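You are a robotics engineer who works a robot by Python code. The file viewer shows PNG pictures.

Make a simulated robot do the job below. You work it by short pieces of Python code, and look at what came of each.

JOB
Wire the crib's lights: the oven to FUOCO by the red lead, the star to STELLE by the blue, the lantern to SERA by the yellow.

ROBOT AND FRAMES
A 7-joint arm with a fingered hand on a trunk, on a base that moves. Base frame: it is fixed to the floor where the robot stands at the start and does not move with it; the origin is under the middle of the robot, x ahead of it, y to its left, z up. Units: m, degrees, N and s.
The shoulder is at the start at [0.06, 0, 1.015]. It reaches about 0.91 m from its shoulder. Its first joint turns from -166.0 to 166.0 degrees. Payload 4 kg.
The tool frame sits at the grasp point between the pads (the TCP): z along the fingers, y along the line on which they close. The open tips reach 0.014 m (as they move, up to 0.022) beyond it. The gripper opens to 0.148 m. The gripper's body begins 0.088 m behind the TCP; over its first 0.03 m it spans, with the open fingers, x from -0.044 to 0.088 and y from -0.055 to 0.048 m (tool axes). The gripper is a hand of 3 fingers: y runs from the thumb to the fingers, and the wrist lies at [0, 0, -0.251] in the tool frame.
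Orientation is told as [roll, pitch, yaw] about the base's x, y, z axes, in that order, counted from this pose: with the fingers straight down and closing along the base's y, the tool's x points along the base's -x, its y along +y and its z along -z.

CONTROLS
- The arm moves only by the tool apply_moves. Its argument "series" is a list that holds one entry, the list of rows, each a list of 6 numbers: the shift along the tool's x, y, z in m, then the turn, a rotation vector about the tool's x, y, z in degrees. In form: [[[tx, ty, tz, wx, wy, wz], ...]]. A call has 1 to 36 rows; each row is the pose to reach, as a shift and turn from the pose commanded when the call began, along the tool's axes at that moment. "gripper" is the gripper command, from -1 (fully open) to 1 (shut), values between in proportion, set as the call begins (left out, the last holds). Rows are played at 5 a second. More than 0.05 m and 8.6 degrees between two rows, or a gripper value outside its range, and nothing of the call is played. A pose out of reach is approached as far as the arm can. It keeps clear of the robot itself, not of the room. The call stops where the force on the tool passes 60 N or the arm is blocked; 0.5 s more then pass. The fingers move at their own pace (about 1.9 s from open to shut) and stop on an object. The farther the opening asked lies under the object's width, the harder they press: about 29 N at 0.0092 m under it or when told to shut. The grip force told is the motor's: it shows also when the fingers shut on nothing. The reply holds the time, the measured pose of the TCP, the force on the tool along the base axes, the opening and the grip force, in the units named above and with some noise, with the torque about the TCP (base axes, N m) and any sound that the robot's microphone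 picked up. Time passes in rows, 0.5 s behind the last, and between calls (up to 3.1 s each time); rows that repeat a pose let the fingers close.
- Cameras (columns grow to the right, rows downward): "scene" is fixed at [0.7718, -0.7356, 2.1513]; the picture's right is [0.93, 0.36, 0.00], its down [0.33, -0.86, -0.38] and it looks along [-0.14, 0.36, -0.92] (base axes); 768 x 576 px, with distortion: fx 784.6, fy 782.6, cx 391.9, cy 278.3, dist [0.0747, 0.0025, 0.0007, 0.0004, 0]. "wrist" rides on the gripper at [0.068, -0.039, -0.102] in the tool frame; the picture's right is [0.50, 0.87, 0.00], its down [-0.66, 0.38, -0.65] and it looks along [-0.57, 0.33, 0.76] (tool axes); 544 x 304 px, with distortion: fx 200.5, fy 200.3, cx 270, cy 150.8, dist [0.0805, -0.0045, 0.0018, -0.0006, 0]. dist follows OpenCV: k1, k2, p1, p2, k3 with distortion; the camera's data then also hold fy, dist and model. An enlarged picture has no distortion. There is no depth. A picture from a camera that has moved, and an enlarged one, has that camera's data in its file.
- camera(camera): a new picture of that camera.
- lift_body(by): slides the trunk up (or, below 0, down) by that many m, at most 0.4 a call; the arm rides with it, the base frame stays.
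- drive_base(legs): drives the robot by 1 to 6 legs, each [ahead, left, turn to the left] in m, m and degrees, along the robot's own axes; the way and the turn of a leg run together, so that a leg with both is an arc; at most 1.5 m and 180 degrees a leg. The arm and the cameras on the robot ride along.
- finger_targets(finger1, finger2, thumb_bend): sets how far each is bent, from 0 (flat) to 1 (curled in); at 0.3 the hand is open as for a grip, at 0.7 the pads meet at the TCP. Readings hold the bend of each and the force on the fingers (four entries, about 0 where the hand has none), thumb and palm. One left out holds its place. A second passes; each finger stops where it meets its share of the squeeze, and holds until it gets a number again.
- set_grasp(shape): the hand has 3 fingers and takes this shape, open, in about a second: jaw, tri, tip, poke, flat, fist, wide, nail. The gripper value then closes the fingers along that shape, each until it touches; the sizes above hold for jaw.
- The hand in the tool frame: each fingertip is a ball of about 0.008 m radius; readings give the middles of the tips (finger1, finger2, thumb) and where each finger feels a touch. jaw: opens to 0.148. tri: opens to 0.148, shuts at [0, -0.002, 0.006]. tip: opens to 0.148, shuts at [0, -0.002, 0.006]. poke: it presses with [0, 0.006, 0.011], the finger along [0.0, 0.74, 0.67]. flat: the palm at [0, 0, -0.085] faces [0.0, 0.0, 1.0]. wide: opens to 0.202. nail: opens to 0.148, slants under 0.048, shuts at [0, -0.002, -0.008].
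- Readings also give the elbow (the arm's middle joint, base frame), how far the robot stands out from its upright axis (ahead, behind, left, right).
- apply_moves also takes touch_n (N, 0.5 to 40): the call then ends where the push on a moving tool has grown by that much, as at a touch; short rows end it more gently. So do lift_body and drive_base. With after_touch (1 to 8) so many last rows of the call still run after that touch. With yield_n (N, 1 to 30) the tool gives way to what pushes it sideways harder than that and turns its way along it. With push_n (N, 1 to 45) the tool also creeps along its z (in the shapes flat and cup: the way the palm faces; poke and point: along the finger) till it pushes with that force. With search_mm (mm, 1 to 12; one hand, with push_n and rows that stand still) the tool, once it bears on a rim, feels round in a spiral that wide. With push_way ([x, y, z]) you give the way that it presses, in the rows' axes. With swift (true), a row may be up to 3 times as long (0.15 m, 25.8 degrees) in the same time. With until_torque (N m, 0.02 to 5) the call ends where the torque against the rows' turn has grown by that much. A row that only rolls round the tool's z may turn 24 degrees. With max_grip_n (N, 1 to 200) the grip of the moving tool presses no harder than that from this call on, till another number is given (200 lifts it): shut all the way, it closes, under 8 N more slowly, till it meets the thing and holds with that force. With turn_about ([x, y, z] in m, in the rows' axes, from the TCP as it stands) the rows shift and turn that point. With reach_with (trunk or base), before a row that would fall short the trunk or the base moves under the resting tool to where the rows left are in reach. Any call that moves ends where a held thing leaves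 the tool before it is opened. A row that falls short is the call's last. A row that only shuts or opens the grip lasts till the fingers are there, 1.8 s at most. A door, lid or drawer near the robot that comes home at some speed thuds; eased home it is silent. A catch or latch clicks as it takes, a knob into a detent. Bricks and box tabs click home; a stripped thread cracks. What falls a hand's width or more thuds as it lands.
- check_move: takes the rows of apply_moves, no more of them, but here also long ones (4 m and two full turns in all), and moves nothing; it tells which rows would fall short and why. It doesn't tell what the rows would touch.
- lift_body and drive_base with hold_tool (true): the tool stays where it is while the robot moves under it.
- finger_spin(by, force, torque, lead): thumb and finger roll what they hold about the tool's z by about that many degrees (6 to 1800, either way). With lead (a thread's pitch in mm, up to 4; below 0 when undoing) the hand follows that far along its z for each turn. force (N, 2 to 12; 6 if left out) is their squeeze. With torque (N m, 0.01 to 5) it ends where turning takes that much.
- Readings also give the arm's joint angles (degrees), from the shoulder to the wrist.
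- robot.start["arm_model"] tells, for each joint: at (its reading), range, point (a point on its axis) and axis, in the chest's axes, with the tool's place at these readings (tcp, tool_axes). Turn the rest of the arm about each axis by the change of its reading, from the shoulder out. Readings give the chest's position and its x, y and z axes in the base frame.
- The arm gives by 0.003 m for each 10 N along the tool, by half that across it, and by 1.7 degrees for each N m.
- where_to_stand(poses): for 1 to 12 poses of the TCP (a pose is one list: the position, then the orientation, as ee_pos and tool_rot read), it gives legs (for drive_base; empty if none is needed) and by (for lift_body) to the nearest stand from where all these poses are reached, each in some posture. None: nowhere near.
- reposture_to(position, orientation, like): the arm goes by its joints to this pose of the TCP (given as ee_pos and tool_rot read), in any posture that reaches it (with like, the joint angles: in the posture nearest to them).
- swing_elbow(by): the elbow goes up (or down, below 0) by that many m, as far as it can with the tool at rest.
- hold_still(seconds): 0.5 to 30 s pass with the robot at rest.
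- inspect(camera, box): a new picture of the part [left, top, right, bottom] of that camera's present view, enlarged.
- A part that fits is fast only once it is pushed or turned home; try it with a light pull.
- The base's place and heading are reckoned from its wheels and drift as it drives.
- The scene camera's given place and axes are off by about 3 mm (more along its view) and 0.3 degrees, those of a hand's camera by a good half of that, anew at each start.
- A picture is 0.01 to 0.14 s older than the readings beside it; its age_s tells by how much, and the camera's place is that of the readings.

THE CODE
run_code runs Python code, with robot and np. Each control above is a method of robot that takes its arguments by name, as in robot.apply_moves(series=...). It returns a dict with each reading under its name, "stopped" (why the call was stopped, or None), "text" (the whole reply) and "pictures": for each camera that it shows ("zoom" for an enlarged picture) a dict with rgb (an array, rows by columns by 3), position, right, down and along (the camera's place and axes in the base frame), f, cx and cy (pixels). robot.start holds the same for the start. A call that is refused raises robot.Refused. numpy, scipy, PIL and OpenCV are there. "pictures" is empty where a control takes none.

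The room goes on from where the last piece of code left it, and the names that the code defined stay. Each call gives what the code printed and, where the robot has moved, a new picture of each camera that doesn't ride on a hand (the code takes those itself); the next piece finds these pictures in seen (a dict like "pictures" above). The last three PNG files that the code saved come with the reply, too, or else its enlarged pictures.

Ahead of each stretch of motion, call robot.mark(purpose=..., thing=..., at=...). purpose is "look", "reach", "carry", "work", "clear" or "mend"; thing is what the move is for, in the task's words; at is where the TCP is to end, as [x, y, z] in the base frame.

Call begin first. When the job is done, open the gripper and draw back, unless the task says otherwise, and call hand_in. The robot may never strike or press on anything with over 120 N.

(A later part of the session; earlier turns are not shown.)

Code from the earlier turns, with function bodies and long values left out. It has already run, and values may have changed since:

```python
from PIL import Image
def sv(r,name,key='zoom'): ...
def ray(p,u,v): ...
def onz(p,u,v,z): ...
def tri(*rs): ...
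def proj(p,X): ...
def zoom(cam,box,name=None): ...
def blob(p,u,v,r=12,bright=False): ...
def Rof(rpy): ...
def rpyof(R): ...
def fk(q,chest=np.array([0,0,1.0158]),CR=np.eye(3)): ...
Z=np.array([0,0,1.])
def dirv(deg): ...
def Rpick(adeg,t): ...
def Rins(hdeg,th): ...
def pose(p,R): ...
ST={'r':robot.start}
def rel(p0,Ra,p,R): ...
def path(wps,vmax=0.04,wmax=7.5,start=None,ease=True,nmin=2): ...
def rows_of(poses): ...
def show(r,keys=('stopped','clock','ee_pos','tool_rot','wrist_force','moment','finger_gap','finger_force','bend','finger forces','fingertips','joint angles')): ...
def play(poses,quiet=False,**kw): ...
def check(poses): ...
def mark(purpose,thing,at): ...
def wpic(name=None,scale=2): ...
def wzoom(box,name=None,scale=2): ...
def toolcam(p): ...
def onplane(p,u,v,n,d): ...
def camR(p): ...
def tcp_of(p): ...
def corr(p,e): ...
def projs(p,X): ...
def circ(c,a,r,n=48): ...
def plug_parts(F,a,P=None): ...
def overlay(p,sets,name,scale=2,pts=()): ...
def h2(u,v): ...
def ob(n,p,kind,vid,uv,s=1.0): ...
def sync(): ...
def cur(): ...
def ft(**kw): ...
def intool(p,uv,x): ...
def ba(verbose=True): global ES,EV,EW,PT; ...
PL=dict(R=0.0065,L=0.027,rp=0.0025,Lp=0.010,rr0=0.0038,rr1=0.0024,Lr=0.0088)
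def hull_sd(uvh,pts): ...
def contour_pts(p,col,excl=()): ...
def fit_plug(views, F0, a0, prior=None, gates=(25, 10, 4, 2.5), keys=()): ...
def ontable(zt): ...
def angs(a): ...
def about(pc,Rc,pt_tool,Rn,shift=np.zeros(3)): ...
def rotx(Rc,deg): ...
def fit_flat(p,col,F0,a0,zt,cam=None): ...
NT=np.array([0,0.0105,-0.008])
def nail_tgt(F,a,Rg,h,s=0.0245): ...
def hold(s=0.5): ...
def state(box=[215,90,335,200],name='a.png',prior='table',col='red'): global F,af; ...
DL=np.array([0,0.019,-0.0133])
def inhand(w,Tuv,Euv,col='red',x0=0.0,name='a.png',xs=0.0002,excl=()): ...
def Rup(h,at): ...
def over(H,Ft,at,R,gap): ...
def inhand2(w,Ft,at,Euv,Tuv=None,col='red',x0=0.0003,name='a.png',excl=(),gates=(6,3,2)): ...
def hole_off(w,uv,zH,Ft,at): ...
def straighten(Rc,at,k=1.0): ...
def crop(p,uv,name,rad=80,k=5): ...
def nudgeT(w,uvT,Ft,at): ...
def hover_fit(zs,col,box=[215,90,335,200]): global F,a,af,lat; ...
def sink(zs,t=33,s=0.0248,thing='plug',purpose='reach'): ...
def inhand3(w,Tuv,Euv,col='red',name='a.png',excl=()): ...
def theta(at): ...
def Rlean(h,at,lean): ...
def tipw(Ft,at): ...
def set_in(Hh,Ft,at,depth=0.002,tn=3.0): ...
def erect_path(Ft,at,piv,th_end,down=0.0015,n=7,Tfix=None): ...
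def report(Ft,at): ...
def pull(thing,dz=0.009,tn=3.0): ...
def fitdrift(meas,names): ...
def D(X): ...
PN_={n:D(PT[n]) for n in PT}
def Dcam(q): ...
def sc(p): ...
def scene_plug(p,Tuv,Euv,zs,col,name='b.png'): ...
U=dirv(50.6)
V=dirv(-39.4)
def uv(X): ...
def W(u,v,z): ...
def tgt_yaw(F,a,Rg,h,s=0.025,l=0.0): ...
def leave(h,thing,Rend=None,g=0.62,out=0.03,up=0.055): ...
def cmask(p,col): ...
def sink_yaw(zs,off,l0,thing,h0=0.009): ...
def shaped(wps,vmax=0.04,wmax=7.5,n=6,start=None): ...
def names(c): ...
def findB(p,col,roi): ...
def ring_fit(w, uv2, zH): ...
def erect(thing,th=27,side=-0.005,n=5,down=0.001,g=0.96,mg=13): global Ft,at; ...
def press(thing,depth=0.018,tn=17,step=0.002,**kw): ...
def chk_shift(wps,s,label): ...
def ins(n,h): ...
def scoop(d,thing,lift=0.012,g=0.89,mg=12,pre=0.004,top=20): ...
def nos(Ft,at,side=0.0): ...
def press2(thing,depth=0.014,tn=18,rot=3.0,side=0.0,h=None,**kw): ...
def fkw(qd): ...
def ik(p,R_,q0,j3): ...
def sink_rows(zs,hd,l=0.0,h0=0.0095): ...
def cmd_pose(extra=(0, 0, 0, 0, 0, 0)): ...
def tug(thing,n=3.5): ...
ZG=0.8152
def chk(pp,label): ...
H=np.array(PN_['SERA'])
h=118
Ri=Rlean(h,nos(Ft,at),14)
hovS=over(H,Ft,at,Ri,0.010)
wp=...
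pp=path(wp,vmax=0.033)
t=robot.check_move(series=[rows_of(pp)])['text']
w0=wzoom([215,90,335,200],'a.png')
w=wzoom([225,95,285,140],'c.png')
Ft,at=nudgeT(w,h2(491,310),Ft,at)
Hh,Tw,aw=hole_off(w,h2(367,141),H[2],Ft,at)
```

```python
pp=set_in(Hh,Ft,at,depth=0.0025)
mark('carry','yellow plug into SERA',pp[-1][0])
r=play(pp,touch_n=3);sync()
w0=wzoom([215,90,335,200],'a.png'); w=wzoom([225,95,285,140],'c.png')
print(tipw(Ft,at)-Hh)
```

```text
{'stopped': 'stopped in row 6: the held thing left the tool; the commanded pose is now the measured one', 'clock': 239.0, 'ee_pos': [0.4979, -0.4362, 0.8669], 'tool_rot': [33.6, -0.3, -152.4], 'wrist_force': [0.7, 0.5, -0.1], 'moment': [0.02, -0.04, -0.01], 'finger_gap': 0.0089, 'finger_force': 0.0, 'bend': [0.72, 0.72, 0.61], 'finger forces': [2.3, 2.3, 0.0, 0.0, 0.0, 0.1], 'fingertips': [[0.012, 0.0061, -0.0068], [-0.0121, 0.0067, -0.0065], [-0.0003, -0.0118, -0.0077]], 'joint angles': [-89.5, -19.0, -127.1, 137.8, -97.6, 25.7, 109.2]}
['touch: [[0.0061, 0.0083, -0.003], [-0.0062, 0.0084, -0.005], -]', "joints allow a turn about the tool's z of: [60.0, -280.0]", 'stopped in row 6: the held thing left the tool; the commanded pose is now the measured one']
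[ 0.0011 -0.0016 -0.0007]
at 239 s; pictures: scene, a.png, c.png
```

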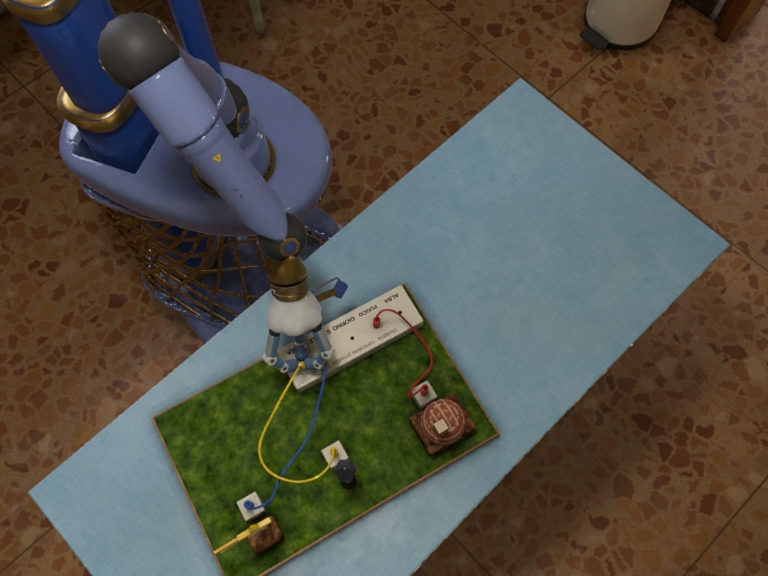

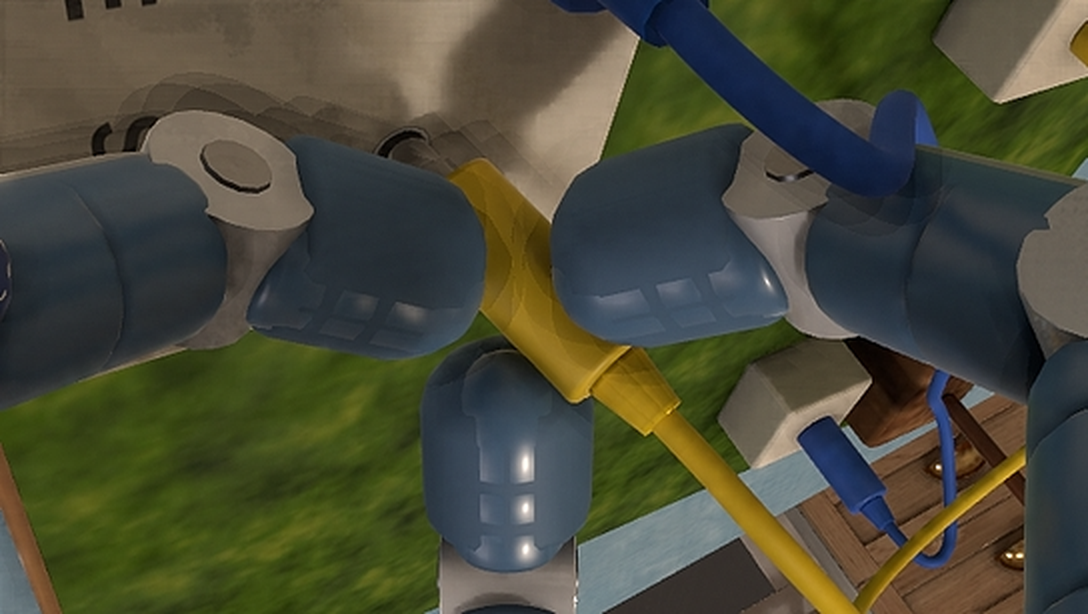

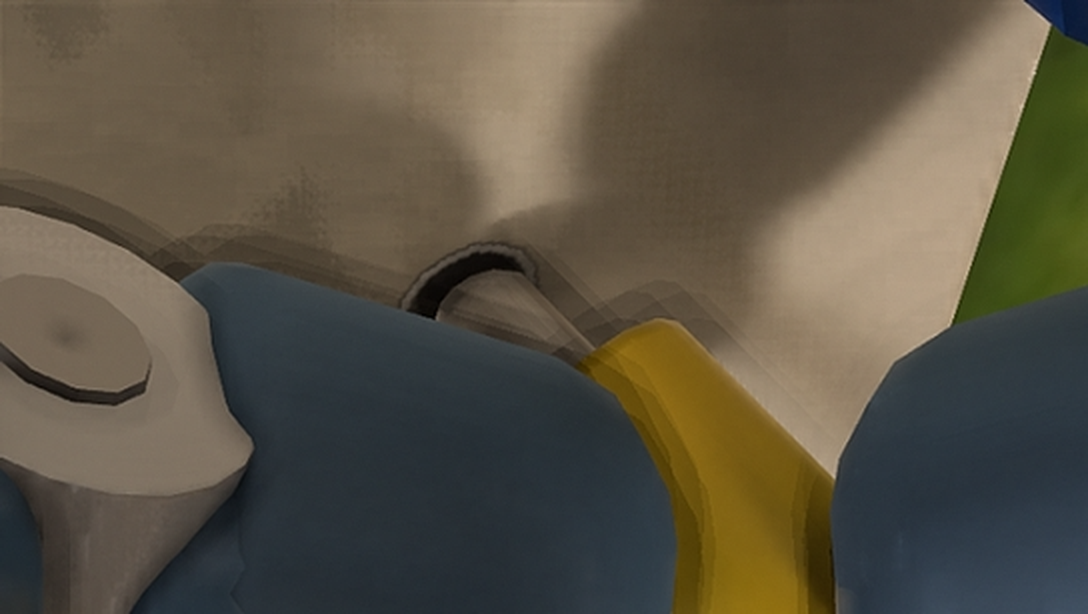

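```python
Ft_old,at_old=Ft.copy(),at.copy()
Ft,at=inhand3(w0,h2(410,160),h2(664,418),'yellow')
pc,Rc=cur()
print('tip-H',tipw(Ft,at)-Hh,'axis',Rc@at,np.degrees(np.arccos(-(Rc@at)[2])))
p=zoom('scene',[270,325,350,385],'b.png')
```

```text
keys [-0.     -0.0138  0.0163] [-0.      0.02   -0.0107] 0.04331843465622384 theta 51.357986439873166
fit [ 0.0001 -0.0081  0.0114] [-0.0049 -0.783   0.622 ] [(115, 0.75)] theta 51.534703268849086 side -0.2828000606210128
  s 0.0218 x 0.0059 n 0.0011
  s 0.0231 x -0.0064 n 0.0026
tip-H [ 0.0005 -0.002  -0.0005] axis [-0.1504  0.2709 -0.9508] 18.052807781733904
at 239 s; pictures: a.png, b.png
```

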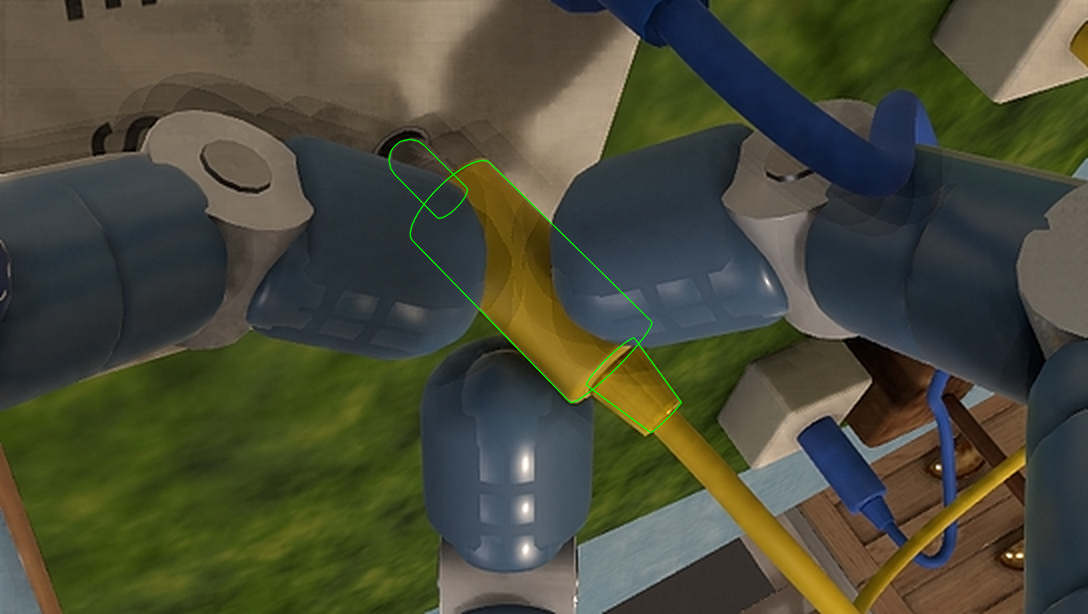

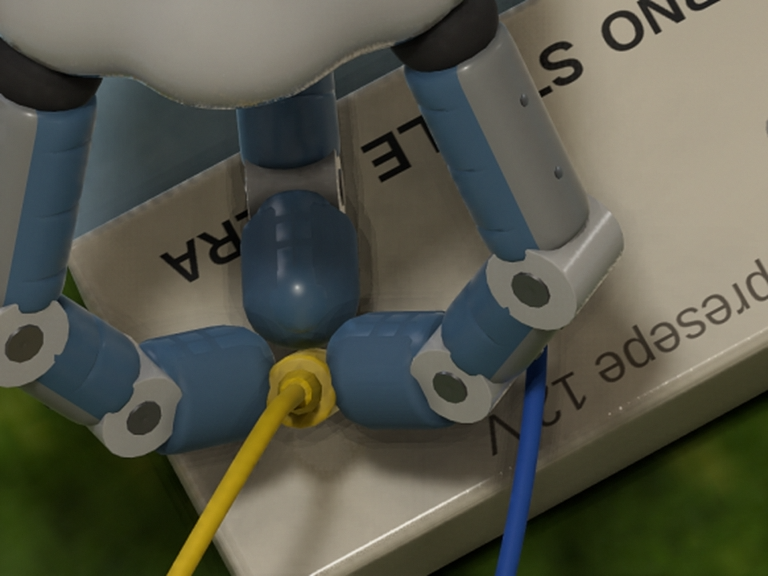

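```python
w=wzoom([240,105,270,128],'c.png')
print(w['rgb'].shape)
print(cur())
```

```text
(307, 544, 3)
(array([ 0.4974, -0.4372,  0.865 ]), array([[ 0.886 ,  0.3882,  0.2538],
       [ 0.4638, -0.7382, -0.4899],
       [-0.0028,  0.5518, -0.834 ]]))
at 239 s; pictures: c.png
```

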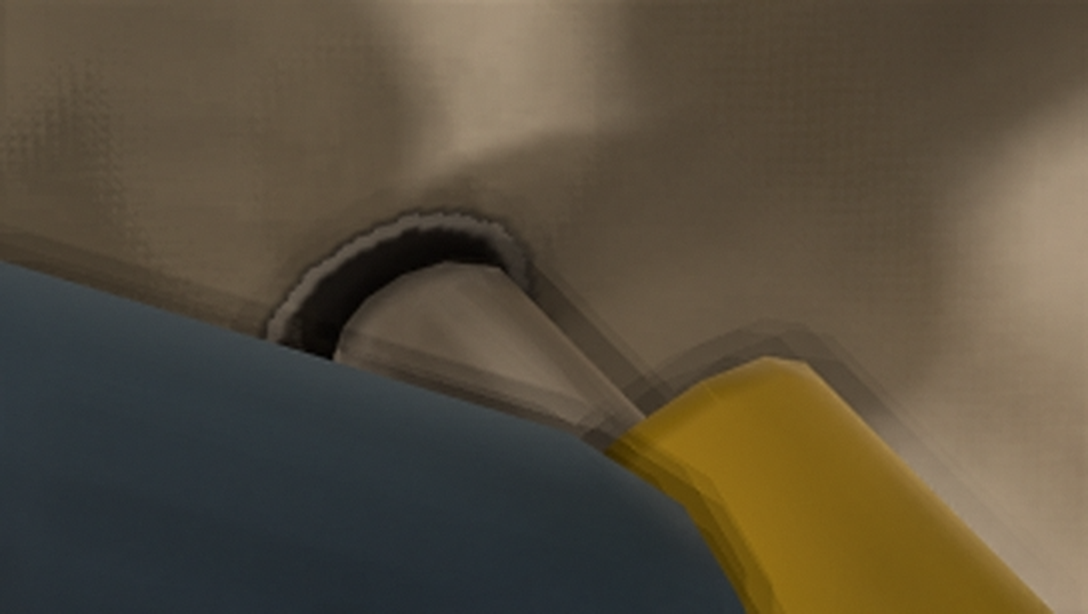

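```python
for i in range(3): sync();print(cur()[0])
q=corr(w,EW)
Hn=onz(q,*h2(401,329),H[2]);Pn=onz(q,*h2(428,345),H[2]);print(Hn,Hn-Hh,Pn-Hn,tipw(Ft,at)-Hn)
pc,Rc=cur()
img=overlay(q,plug_parts(pc+Rc@Ft,Rc@at),'c.png',pts=[Hn,Hh,tipw(Ft,at)])
```

```text
[ 0.4974 -0.4372  0.865 ]
[ 0.4974 -0.4372  0.865 ]
[ 0.4974 -0.4372  0.865 ]
[ 0.4965 -0.4322  0.8444] [0.0009 0.0006 0.    ] [ 0.0001 -0.0012  0.    ] [-0.0003 -0.0026 -0.0005]
at 239 s; pictures: c.png
```

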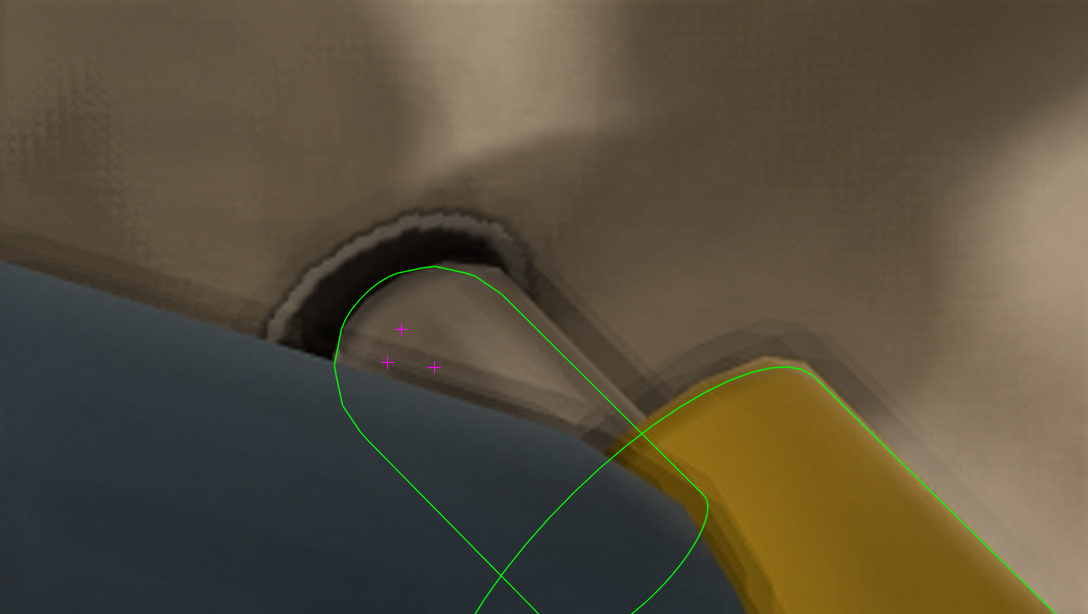

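```python
nh=np.array([0,-at[2],at[1]]);print(nh)
piv=Ft-0.022*at+0.0015*nh
Tf=tipw(Ft,at)+0.7*(Hn-Pn)
pp,Ft2,at2=erect_path(Ft,at,piv,28,down=0.0,n=6,Tfix=Tf)
dz=[0.0005,0.0011,0.0015,0.0018,0.002,0.002]
pp=[(p-Z*d,R) for (p,R),d in zip(pp,dz)]
for p,R in pp: print(np.round(p,4),np.round(rpyof(R),1))
t=robot.check_move(series=[rows_of(pp)])['text'];print(t);assert t.startswith('every row is in reach')
mark('work','yellow plug at SERA: stand the plug upright',pp[-1][0])
r=play(pp);sync()
Ft,at=Ft2,at2
w0=wzoom([215,90,335,200],'a.png'); w=wzoom([225,95,285,140],'c.png')
p=zoom('scene',[270,325,350,385],'b.png')
```

```text
[ 0.    -0.622 -0.783]
[ 0.4968 -0.4354  0.8648] [  32.9   -0.1 -152.4]
[ 0.4959 -0.4338  0.8647] [  31.8   -0.  -152.4]
[ 0.495  -0.4321  0.8646] [  30.7    0.1 -152.4]
[ 0.494  -0.4304  0.8646] [  29.7    0.1 -152.4]
[ 0.4931 -0.4288  0.8645] [  28.6    0.2 -152.4]
[ 0.4926 -0.4277  0.8645] [  28.     0.3 -152.4]
every row is in reach
fingertips at the last pose, as now bent (base frame): [[0.505, -0.424, 0.877], [0.484, -0.435, 0.877], [0.486, -0.414, 0.869]]
{'stopped': None, 'clock': 240.7, 'ee_pos': [0.4929, -0.4274, 0.8675], 'tool_rot': [28.0, 0.1, -152.5], 'wrist_force': [1.5, -2.3, 1.7], 'moment': [0.0, -0.03, -0.05], 'finger_gap': 0.0088, 'finger_force': 0.0, 'bend': [0.72, 0.72, 0.61], 'finger forces': [7.5, 7.4, 0.1, 0.1, 0.0, 0.0], 'fingertips': [[0.0125, 0.0061, -0.007], [-0.0121, 0.0067, -0.0065], [-0.0003, -0.0118, -0.0077]], 'joint angles': [-83.6, -20.0, -120.8, 135.5, -79.2, 26.4, 90.8]}
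['touch: [[0.0058, 0.008, -0.0018], [-0.0065, 0.0076, -0.0025], -]', "joints allow a turn about the tool's z of: [90.0, -260.0]"]
at 241 s; pictures: scene, a.png, c.png, b.png
```

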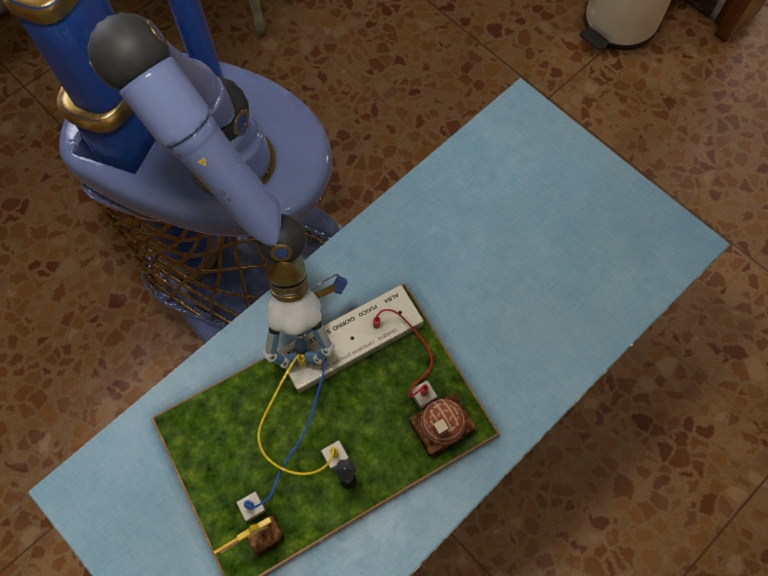

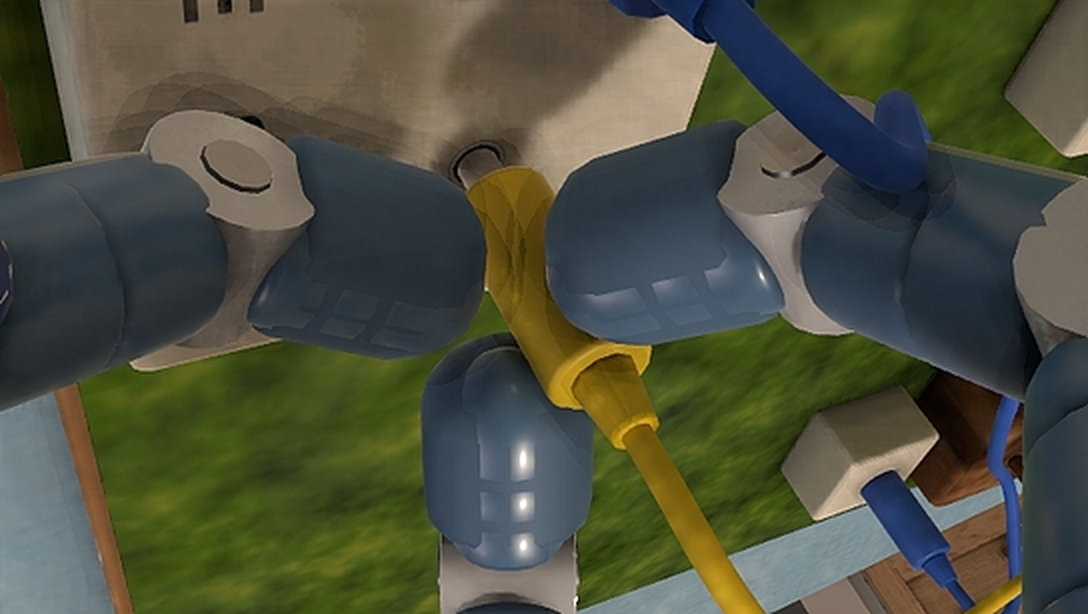

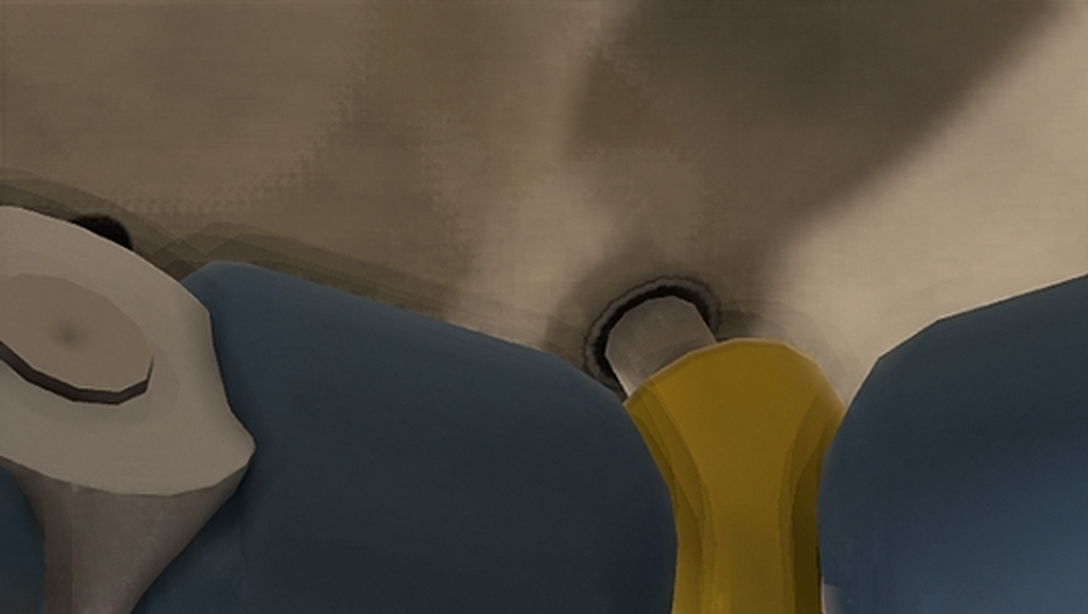

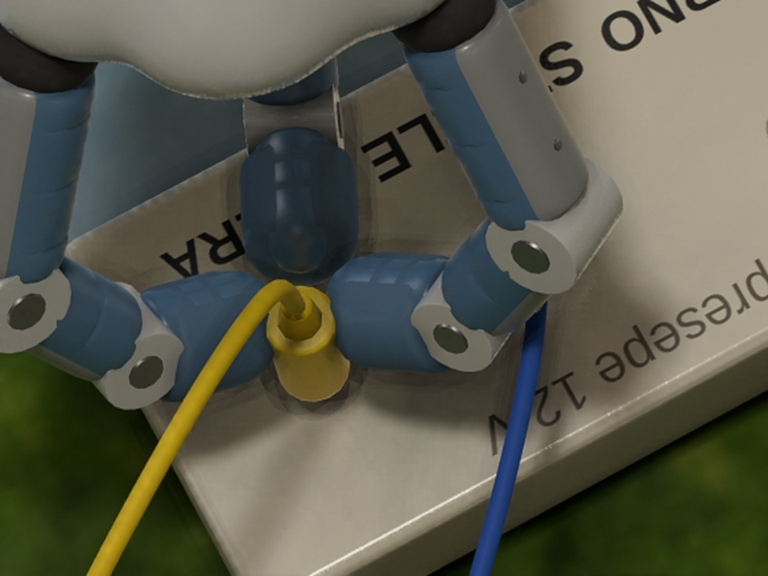

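```python
pc,Rc=cur();print(pc,rpyof(Rc))
print('pred',Ft,at,theta(at))
Ft,at=inhand3(w0,h2(470,158),h2(636,432),'yellow')
aw=Rc@at
print('F world',pc+Rc@Ft,'above top',(pc+Rc@Ft)[2]-H[2],'axis',aw,np.degrees(np.arccos(-aw[2])),'lean along h',aw@dirv(h),'side',aw@dirv(h-90))
print(ring_fit(w,(653,340),H[2]))
```

```text
[ 0.4919 -0.4277  0.8675] [  28.0632    0.2547 -152.4769]
pred [ 0.0001 -0.0008  0.0167] [-0.0049 -0.4695  0.8829] 27.999999999999996
keys [ 0.0001 -0.006   0.023 ] [ 0.0001  0.0157 -0.0152] 0.04385824450503306 theta 29.583331148617685
fit [-0.0001 -0.0017  0.0158] [ 0.0011 -0.5117  0.8592] [(123, 0.68)] theta 30.776709079586674 side 0.06122882246598688
  s 0.0201 x 0.006 n 0.0007
  s 0.0205 x -0.0063 n 0.0014
F world [ 0.4946 -0.433   0.8528] above top 0.008375326525787541 axis [-0.017   0.0445 -0.9989] 2.7318470627019966 lean along h 0.04729470029227688 side 0.00590285322943614
(array([ 0.4946, -0.4344,  0.8444]), np.float64(0.0033015713956286194), np.float64(0.0003234390058042114))
at 241 s; pictures: a.png
```

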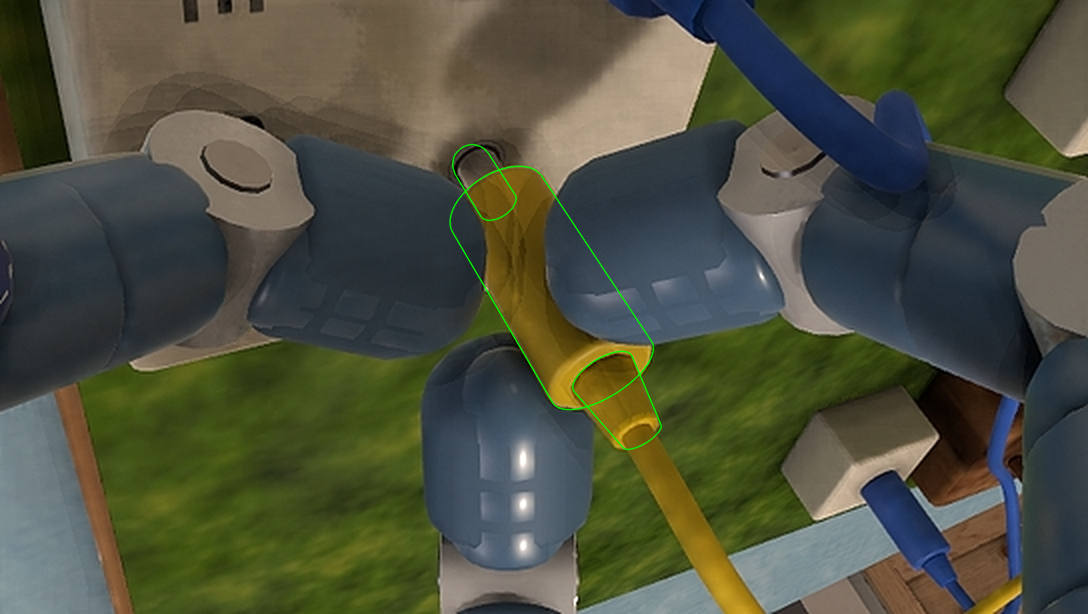

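```python
pc,Rc=cur()
hv=dirv(h)
R27=Rpick(h-0.4,-27.5)
pp=[(pc+hv*0.0003*k-Z*(0.001+0.0006*k),R27) for k in (0,1,2)]
mark('work','yellow plug at SERA: firm the pinch',pp[-1][0])
r=play(pp,gripper=0.96,max_grip_n=13);sync()
w0=wzoom([215,90,335,200],'a.png')
print(cur()[0])
```

```text
{'stopped': None, 'clock': 241.8, 'ee_pos': [0.4928, -0.4277, 0.866], 'tool_rot': [27.4, -0.3, -152.6], 'wrist_force': [0.8, -0.1, 0.4], 'moment': [0.02, 0.01, -0.01], 'finger_gap': 0.0042, 'finger_force': 11.4, 'bend': [0.75, 0.75, 0.89], 'finger forces': [0.0, 0.1, 0.1, 0.1, 0.1, 0.0], 'fingertips': [[0.0054, 0.0042, -0.0109], [-0.009, 0.0007, -0.0095], [-0.0004, -0.0054, -0.0124]], 'joint angles': [-83.7, -20.6, -120.8, 135.1, -78.3, 27.2, 89.6]}
["joints allow a turn about the tool's z of: [90.0, -260.0]"]
[ 0.4903 -0.4278  0.8652]
at 243 s; pictures: scene, a.png
```

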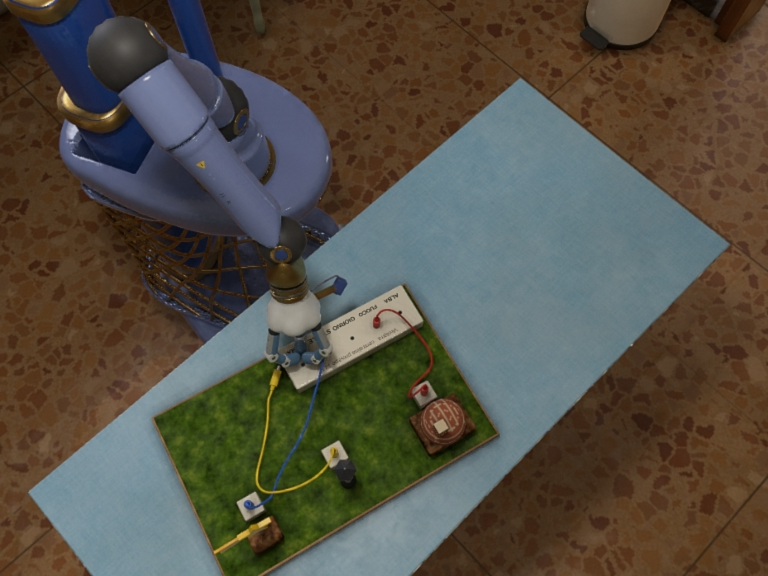

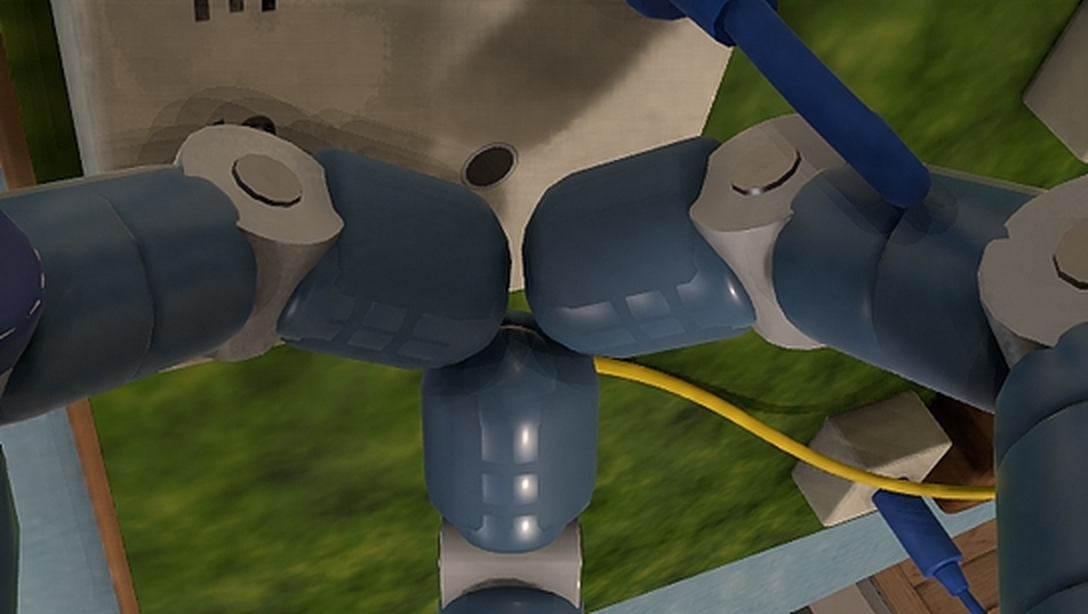

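```python
p=zoom('scene',[240,335,330,420],'b.png')
p2=zoom('scene',[220,290,460,560],'c.png')
```

```text
at 243 s; pictures: b.png, c.png
```

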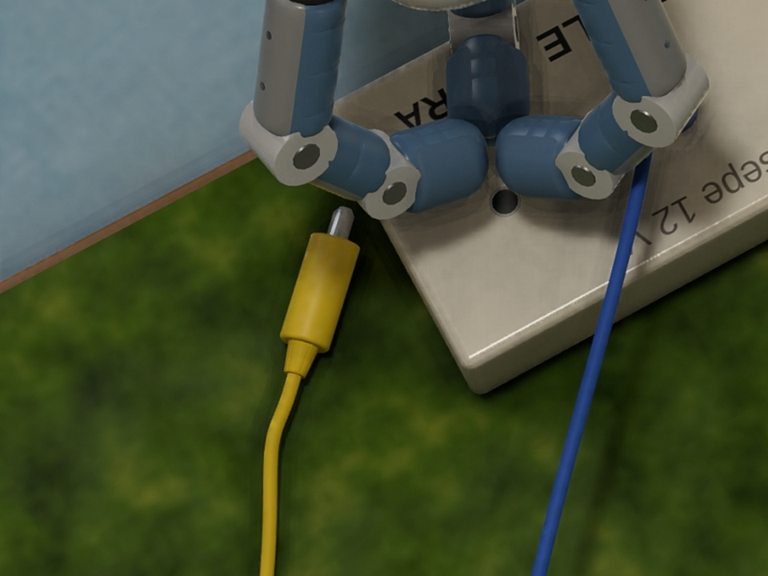

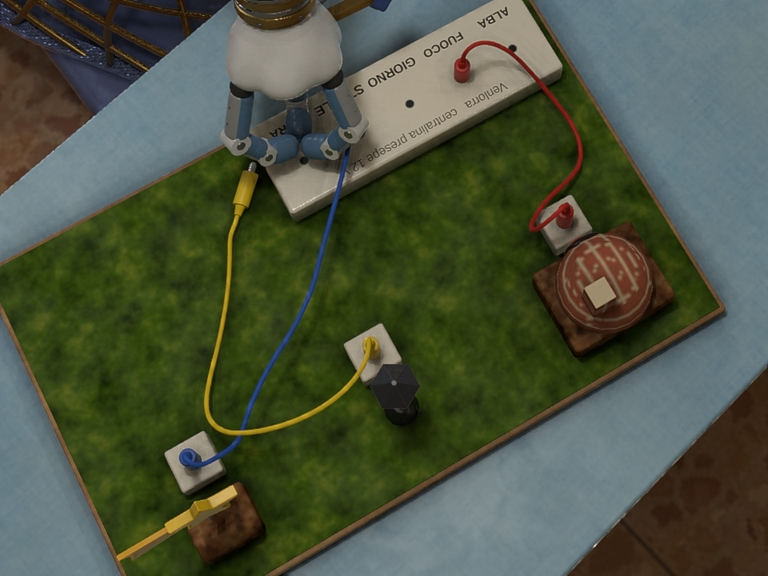

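```python
F,af=scene_plug(p,(343,217),(296,372),ZG,'yellow')
a=af.copy();a[2]=0;a/=np.linalg.norm(a);lat=np.cross(Z,a)
print('F',F,uv(F),'ad',angs(a),'grip',uv(F-0.025*a),'tip',uv(F+0.01*a))
q=sc(p)
c1=onz(q,470,362,H[2]);c2=onz(q,336,105,H[2]);print('corners',uv(c1),uv(c2),'hole',uv(onz(q,505,202,H[2])), 'foot',uv(onz(q,480,395,ZG)))
print('NT',NT,'DL',DL,PL)
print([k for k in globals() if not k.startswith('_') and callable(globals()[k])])
w=wpic() if 'wpic' in globals() else None
```

```text
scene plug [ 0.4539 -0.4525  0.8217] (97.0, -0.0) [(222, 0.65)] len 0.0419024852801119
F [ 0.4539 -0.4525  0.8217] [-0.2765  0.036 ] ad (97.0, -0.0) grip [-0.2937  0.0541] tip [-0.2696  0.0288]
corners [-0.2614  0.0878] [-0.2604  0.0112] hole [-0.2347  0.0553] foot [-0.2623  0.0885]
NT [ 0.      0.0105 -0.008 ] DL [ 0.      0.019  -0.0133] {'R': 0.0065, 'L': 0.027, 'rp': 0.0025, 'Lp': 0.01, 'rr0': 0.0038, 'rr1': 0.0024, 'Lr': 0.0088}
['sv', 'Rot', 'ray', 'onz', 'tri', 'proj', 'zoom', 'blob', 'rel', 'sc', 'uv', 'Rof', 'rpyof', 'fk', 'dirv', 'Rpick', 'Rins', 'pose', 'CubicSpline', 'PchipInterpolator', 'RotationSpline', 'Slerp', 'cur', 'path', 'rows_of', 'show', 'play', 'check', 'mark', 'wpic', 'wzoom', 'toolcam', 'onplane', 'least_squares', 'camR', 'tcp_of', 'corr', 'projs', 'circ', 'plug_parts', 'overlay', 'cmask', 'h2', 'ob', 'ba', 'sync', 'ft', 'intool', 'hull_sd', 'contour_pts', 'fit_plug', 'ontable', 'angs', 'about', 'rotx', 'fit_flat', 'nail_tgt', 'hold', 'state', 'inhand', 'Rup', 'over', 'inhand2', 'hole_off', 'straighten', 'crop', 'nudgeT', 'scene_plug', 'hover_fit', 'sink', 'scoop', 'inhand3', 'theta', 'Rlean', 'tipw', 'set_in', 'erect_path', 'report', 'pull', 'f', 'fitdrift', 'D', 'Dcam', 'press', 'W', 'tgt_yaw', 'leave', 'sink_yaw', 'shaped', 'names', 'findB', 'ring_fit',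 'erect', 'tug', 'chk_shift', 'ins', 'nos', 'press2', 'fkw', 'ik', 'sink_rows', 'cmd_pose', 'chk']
at 243 s; pictures: b.png
```

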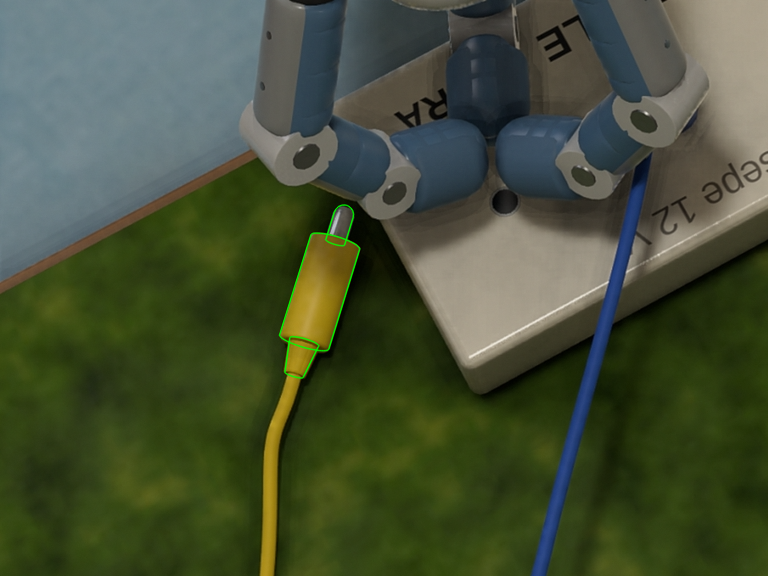

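```python
sync();pc,Rc=cur()
ad=angs(a)[0];Rg=Rpick(ad,33)
tg=nail_tgt(F,a,Rg,ZG+0.0095,s=0.025);hov=tg+Z*0.013-0.001*a
print(pc,uv(pc),tg,uv(tg))
wps=[(pc-0.016*U+Z*0.014,Rpick(113,-16)),(W(-0.285,0.048,0.874),Rpick(101,22)),(hov+Z*0.014-0.004*a,Rpick(ad,32)),(hov,Rg)]
pp=path(wps,vmax=0.02)
for P_,R_ in pp: print(np.round(uv(P_),3),round(P_[2],3),np.round(rpyof(R_),0))
chk(pp,'to hover')
for top in (20,16,12):
    f_=top/20;seq=((0,0),(10*f_,0),(top,0.006),(top,0.012))
    ps=[about(tg,Rg,DL,rotx(Rg,k),Z*dz) for k,dz in seq]
    chk(pp+[(tg,Rg)]+ps,'scoop %d'%top)
```

```text
[ 0.4904 -0.428   0.8653] [-0.2343  0.0487] [ 0.4553 -0.4642  0.8237] [-0.2846  0.0446]
[-0.24   0.049] 0.871 [  24.   -0. -154.]
[-0.249  0.049] 0.879 [  17.   -0. -157.]
[-0.257  0.048] 0.879 [  10.    0. -159.]
[-0.265  0.048] 0.879 [   3.    0. -161.]
[-0.272  0.048] 0.878 [  -4.    0. -163.]
[-0.278  0.048] 0.877 [ -11.   -0. -165.]
[-0.283  0.048] 0.875 [ -18.   -0. -167.]
[-0.286  0.048] 0.871 [ -25.    0. -170.]
[-0.288  0.048] 0.855 [ -31.   -0. -173.]
[-0.287  0.047] 0.842 [ -33.    0. -173.]
[-0.285  0.045] 0.837 [ -33.    0. -173.]
to hover 11 : every row is in reach
scoop 20 16 : every row is in reach
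scoop 16 16 : every row is in reach
scoop 12 16 : every row is in reach
at 243 s; pictures: scene
```

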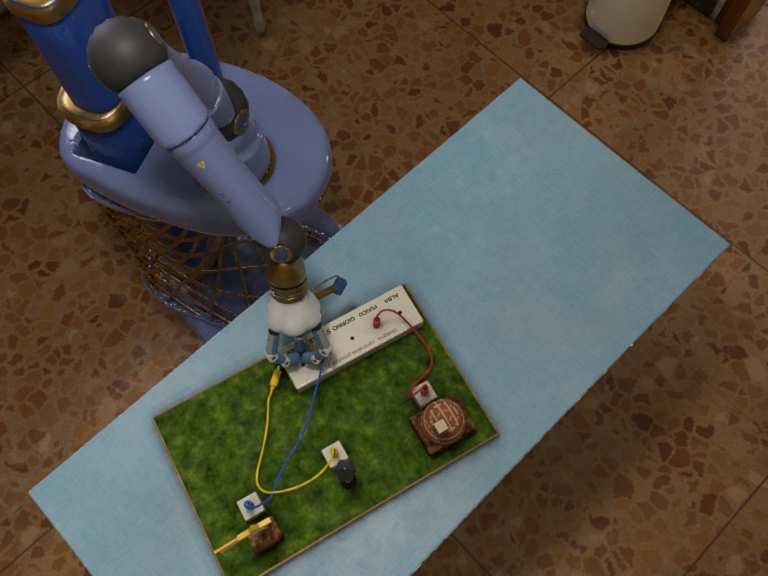

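```python
mark('mend','yellow plug that slipped out: reach for it',hov)
r=play(pp,gripper=0.64);sync()
w=hover_fit(ZG,'yellow')
p=zoom('scene',[200,320,360,440],'b.png')
wf=robot.camera(camera='wrist')['pictures']['wrist'];Image.fromarray(wf['rgb']).resize((1088,608)).save('c.png')
```

```text
{'stopped': None, 'clock': 245.2, 'ee_pos': [0.46, -0.4651, 0.837], 'tool_rot': [-33.1, 0.1, -172.9], 'wrist_force': [0.9, -0.1, 0.3], 'moment': [0.01, 0.02, -0.03], 'finger_gap': 0.0271, 'finger_force': 0.0, 'bend': [0.68, 0.68, 0.56], 'finger forces': [0.0, 0.0, 0.0, 0.1, 0.1, 0.0], 'fingertips': [[0.0176, 0.0106, -0.0082], [-0.0191, 0.0118, -0.0082], [-0.0004, -0.0213, -0.0083]], 'joint angles': [-86.4, -63.2, -122.1, 79.0, -29.0, 89.2, 47.7]}
["joints allow a turn about the tool's z of: [130.0, -230.0]"]
tcp [ 0.4573 -0.4645  0.8363] [ -33.1651   -0.0151 -172.7406]
F [ 0.4546 -0.4522  0.8217] (97.4, 0.0) [(173, 0.81)]
fingers ax,lat,h -0.026405051660180246 -0.00032940228244310424 0.02179423294304339
at 245 s; pictures: scene, a.png, b.png, c.png
```

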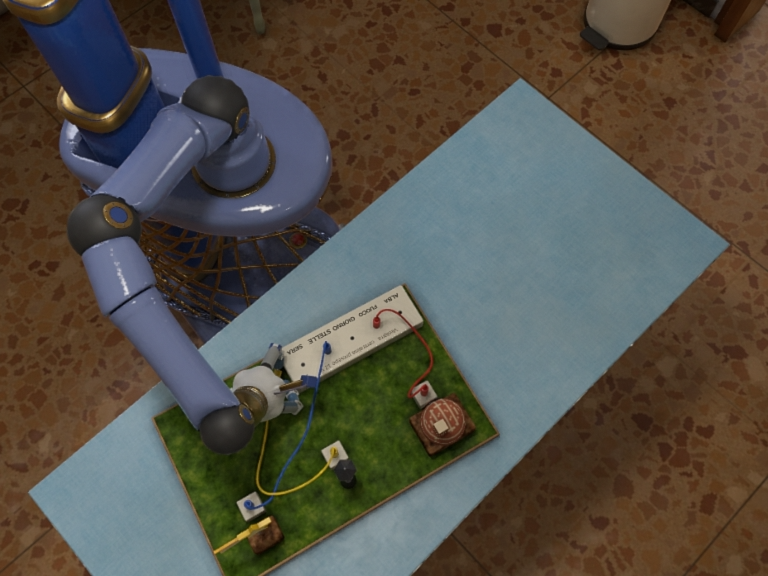

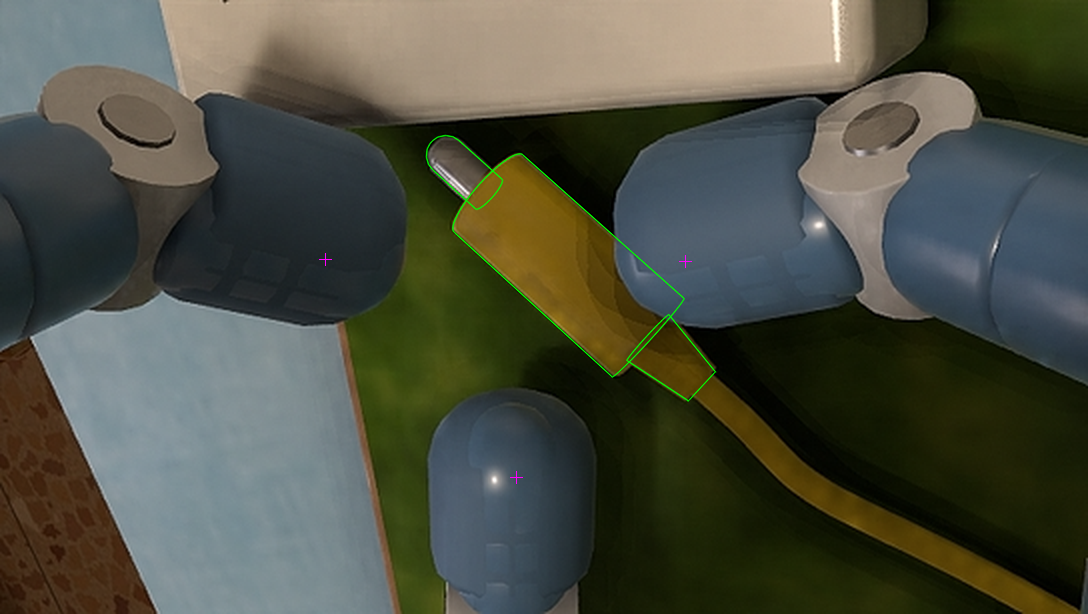

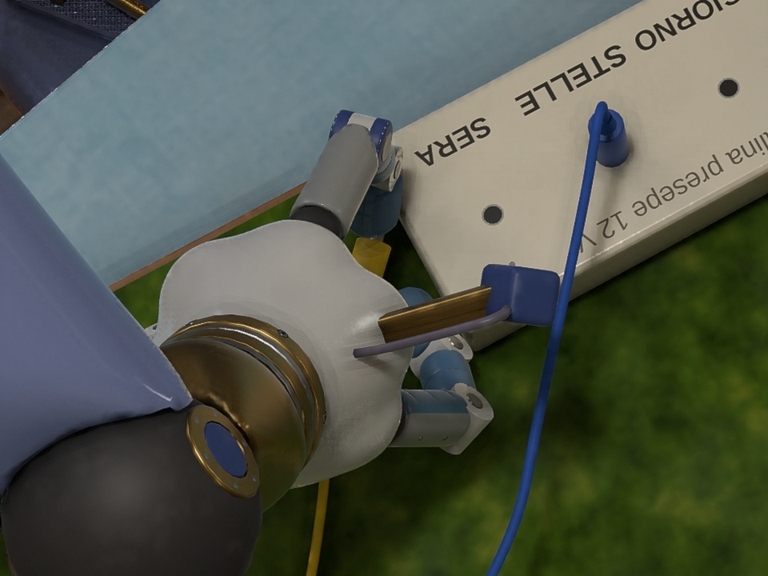

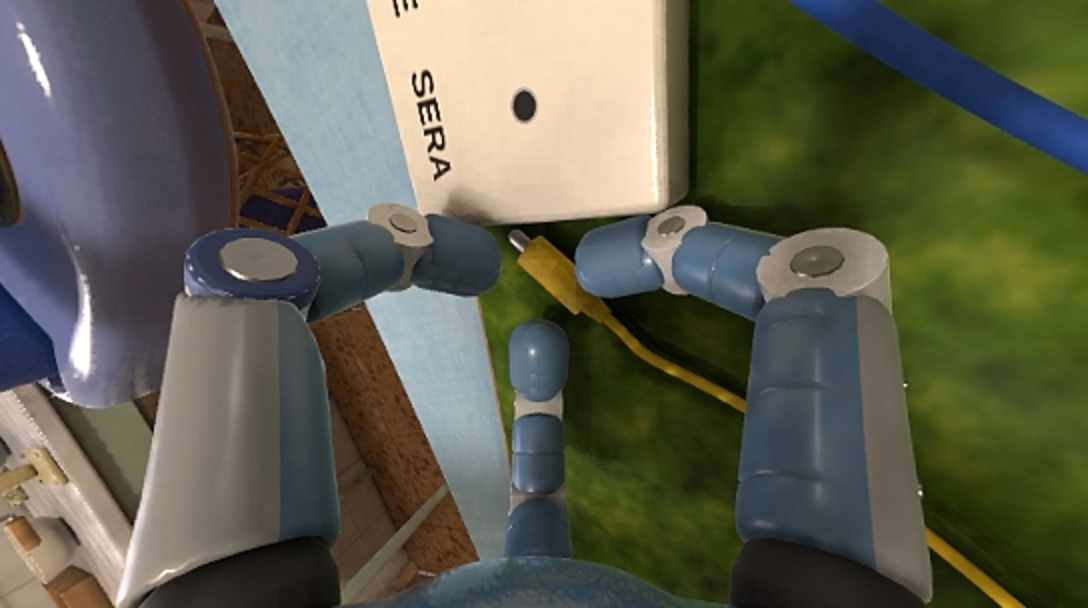

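```python
r=sink(ZG,thing='yellow plug that slipped out: reach for it',s=0.025,purpose='mend')
w=hover_fit(ZG,'yellow')
```

```text
{'stopped': "stopped in row 7: the force on the tool changed by as much as was asked; the commanded pose now lies on the row's line, as far along as the tool got", 'clock': 247.1, 'ee_pos': [0.4566, -0.4648, 0.8235], 'tool_rot': [-33.0, 0.1, -172.7], 'wrist_force': [-1.6, -0.2, 0.5], 'moment': [0.02, 0.01, 0.0], 'finger_gap': 0.0273, 'finger_force': 0.0, 'bend': [0.68, 0.68, 0.56], 'finger forces': [0.2, 0.0, 0.0, 0.0, 1.0, 0.0], 'fingertips': [[0.0176, 0.0106, -0.0082], [-0.0191, 0.0118, -0.0082], [-0.0004, -0.0213, -0.0083]], 'joint angles': [-86.2, -64.2, -122.6, 79.6, -29.8, 87.8, 47.4]}
['touch: [-, -, [0.0043, -0.0321, -0.0057]]', "joints allow a turn about the tool's z of: [130.0, -230.0]", "stopped in row 7: the force on the tool changed by as much as was asked; the commanded pose now lies on the row's line, as far along as the tool got"]
tcp [ 0.4558 -0.4649  0.8245] [ -32.9818    0.1885 -172.8919]
F [ 0.456  -0.4525  0.8217] (100.7, 0.0) [(188, 0.88)]
fingers ax,lat,h -0.02596577652543225 0.004101038245853758 0.010122312423321622
at 247 s; pictures: scene, a.png
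```

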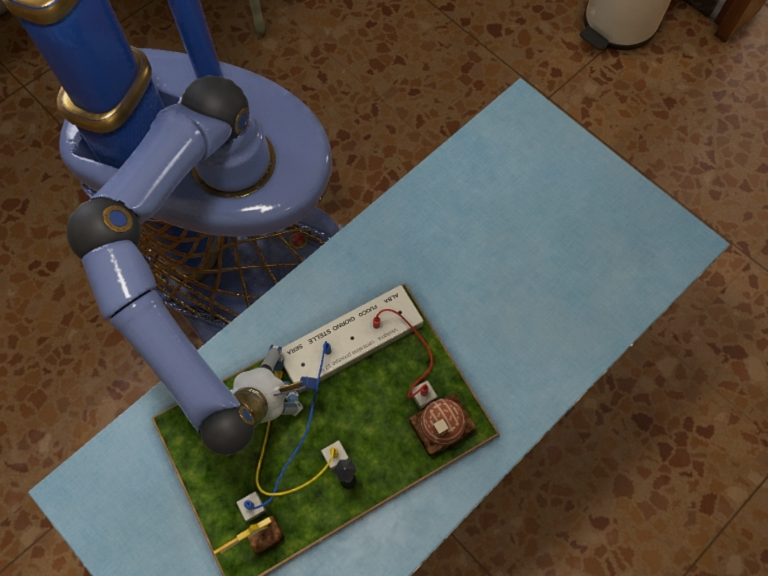

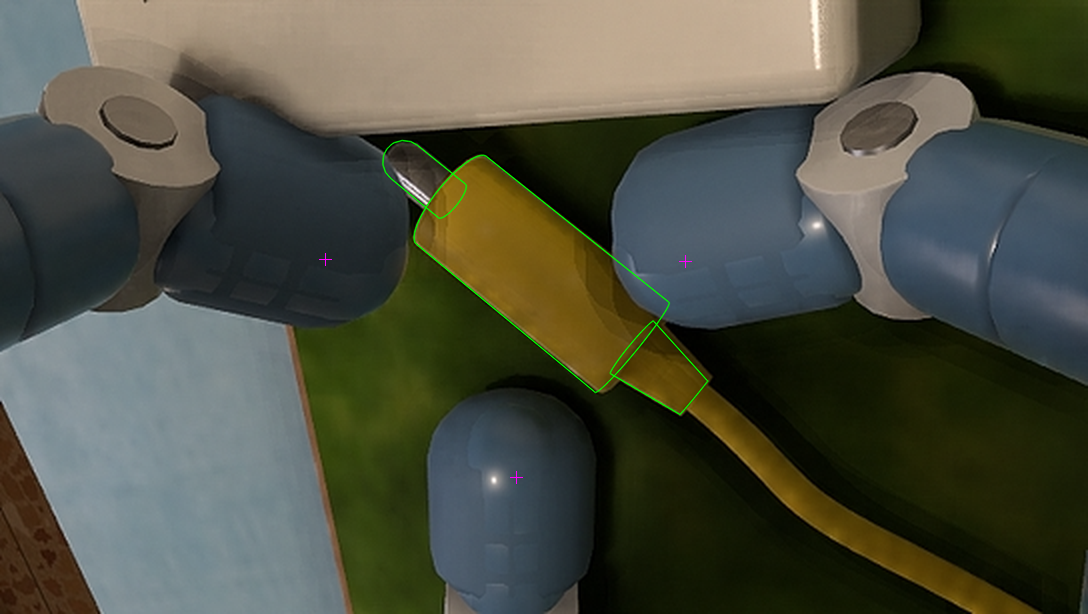

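```python
q=corr(w,EW);pc,Rc=cur()
keys=[(q,'T',h2(404,160),1.0),(q,'E',h2(699,399),1.0)]
P_=contour_pts(w,'yellow')
tips=[pc+Rc@np.array(t) for t in ST['r']['fingertips']];m=(tips[0]+tips[1])/2
for nm,pr in (('fixed z',lambda F,a:[(F[2]-ZG-PL['R'])/0.00005,a[2]/0.001]),('free z',lambda F,a:[a[2]/0.001]),('free',None)):
    F1,a1,e=fit_plug([(q,P_)],F,af,prior=pr,gates=(6,4,2.5),keys=keys)
    l1=np.cross(Z,a1);print(nm,F1,angs(a1),e,'ax,lat,h',(m-F1)@a1,(m-F1)@l1,m[2]-F1[2]+0.0065)
overlay(q,plug_parts(F1,a1),'a.png',pts=tips)
w2=wzoom([245,105,310,175],'c.png')
p=zoom('scene',[240,335,330,420],'b.png')
```

```text
fixed z [ 0.456  -0.4525  0.8217] (100.6, 0.0) [(188, 0.88)] ax,lat,h -0.025951960726139162 0.004100432485831193 0.01011883835276433
free z [ 0.4565 -0.4527  0.8225] (100.8, -0.0) [(192, 0.96)] ax,lat,h -0.02563422603194434 0.004611906040565041 0.009356634817069769
free [ 0.4564 -0.4526  0.8223] (100.3, -0.7) [(191, 0.95)] ax,lat,h -0.02575737318526722 0.004298885561991469 0.00953319629022669
at 247 s; pictures: a.png, c.png, b.png
```

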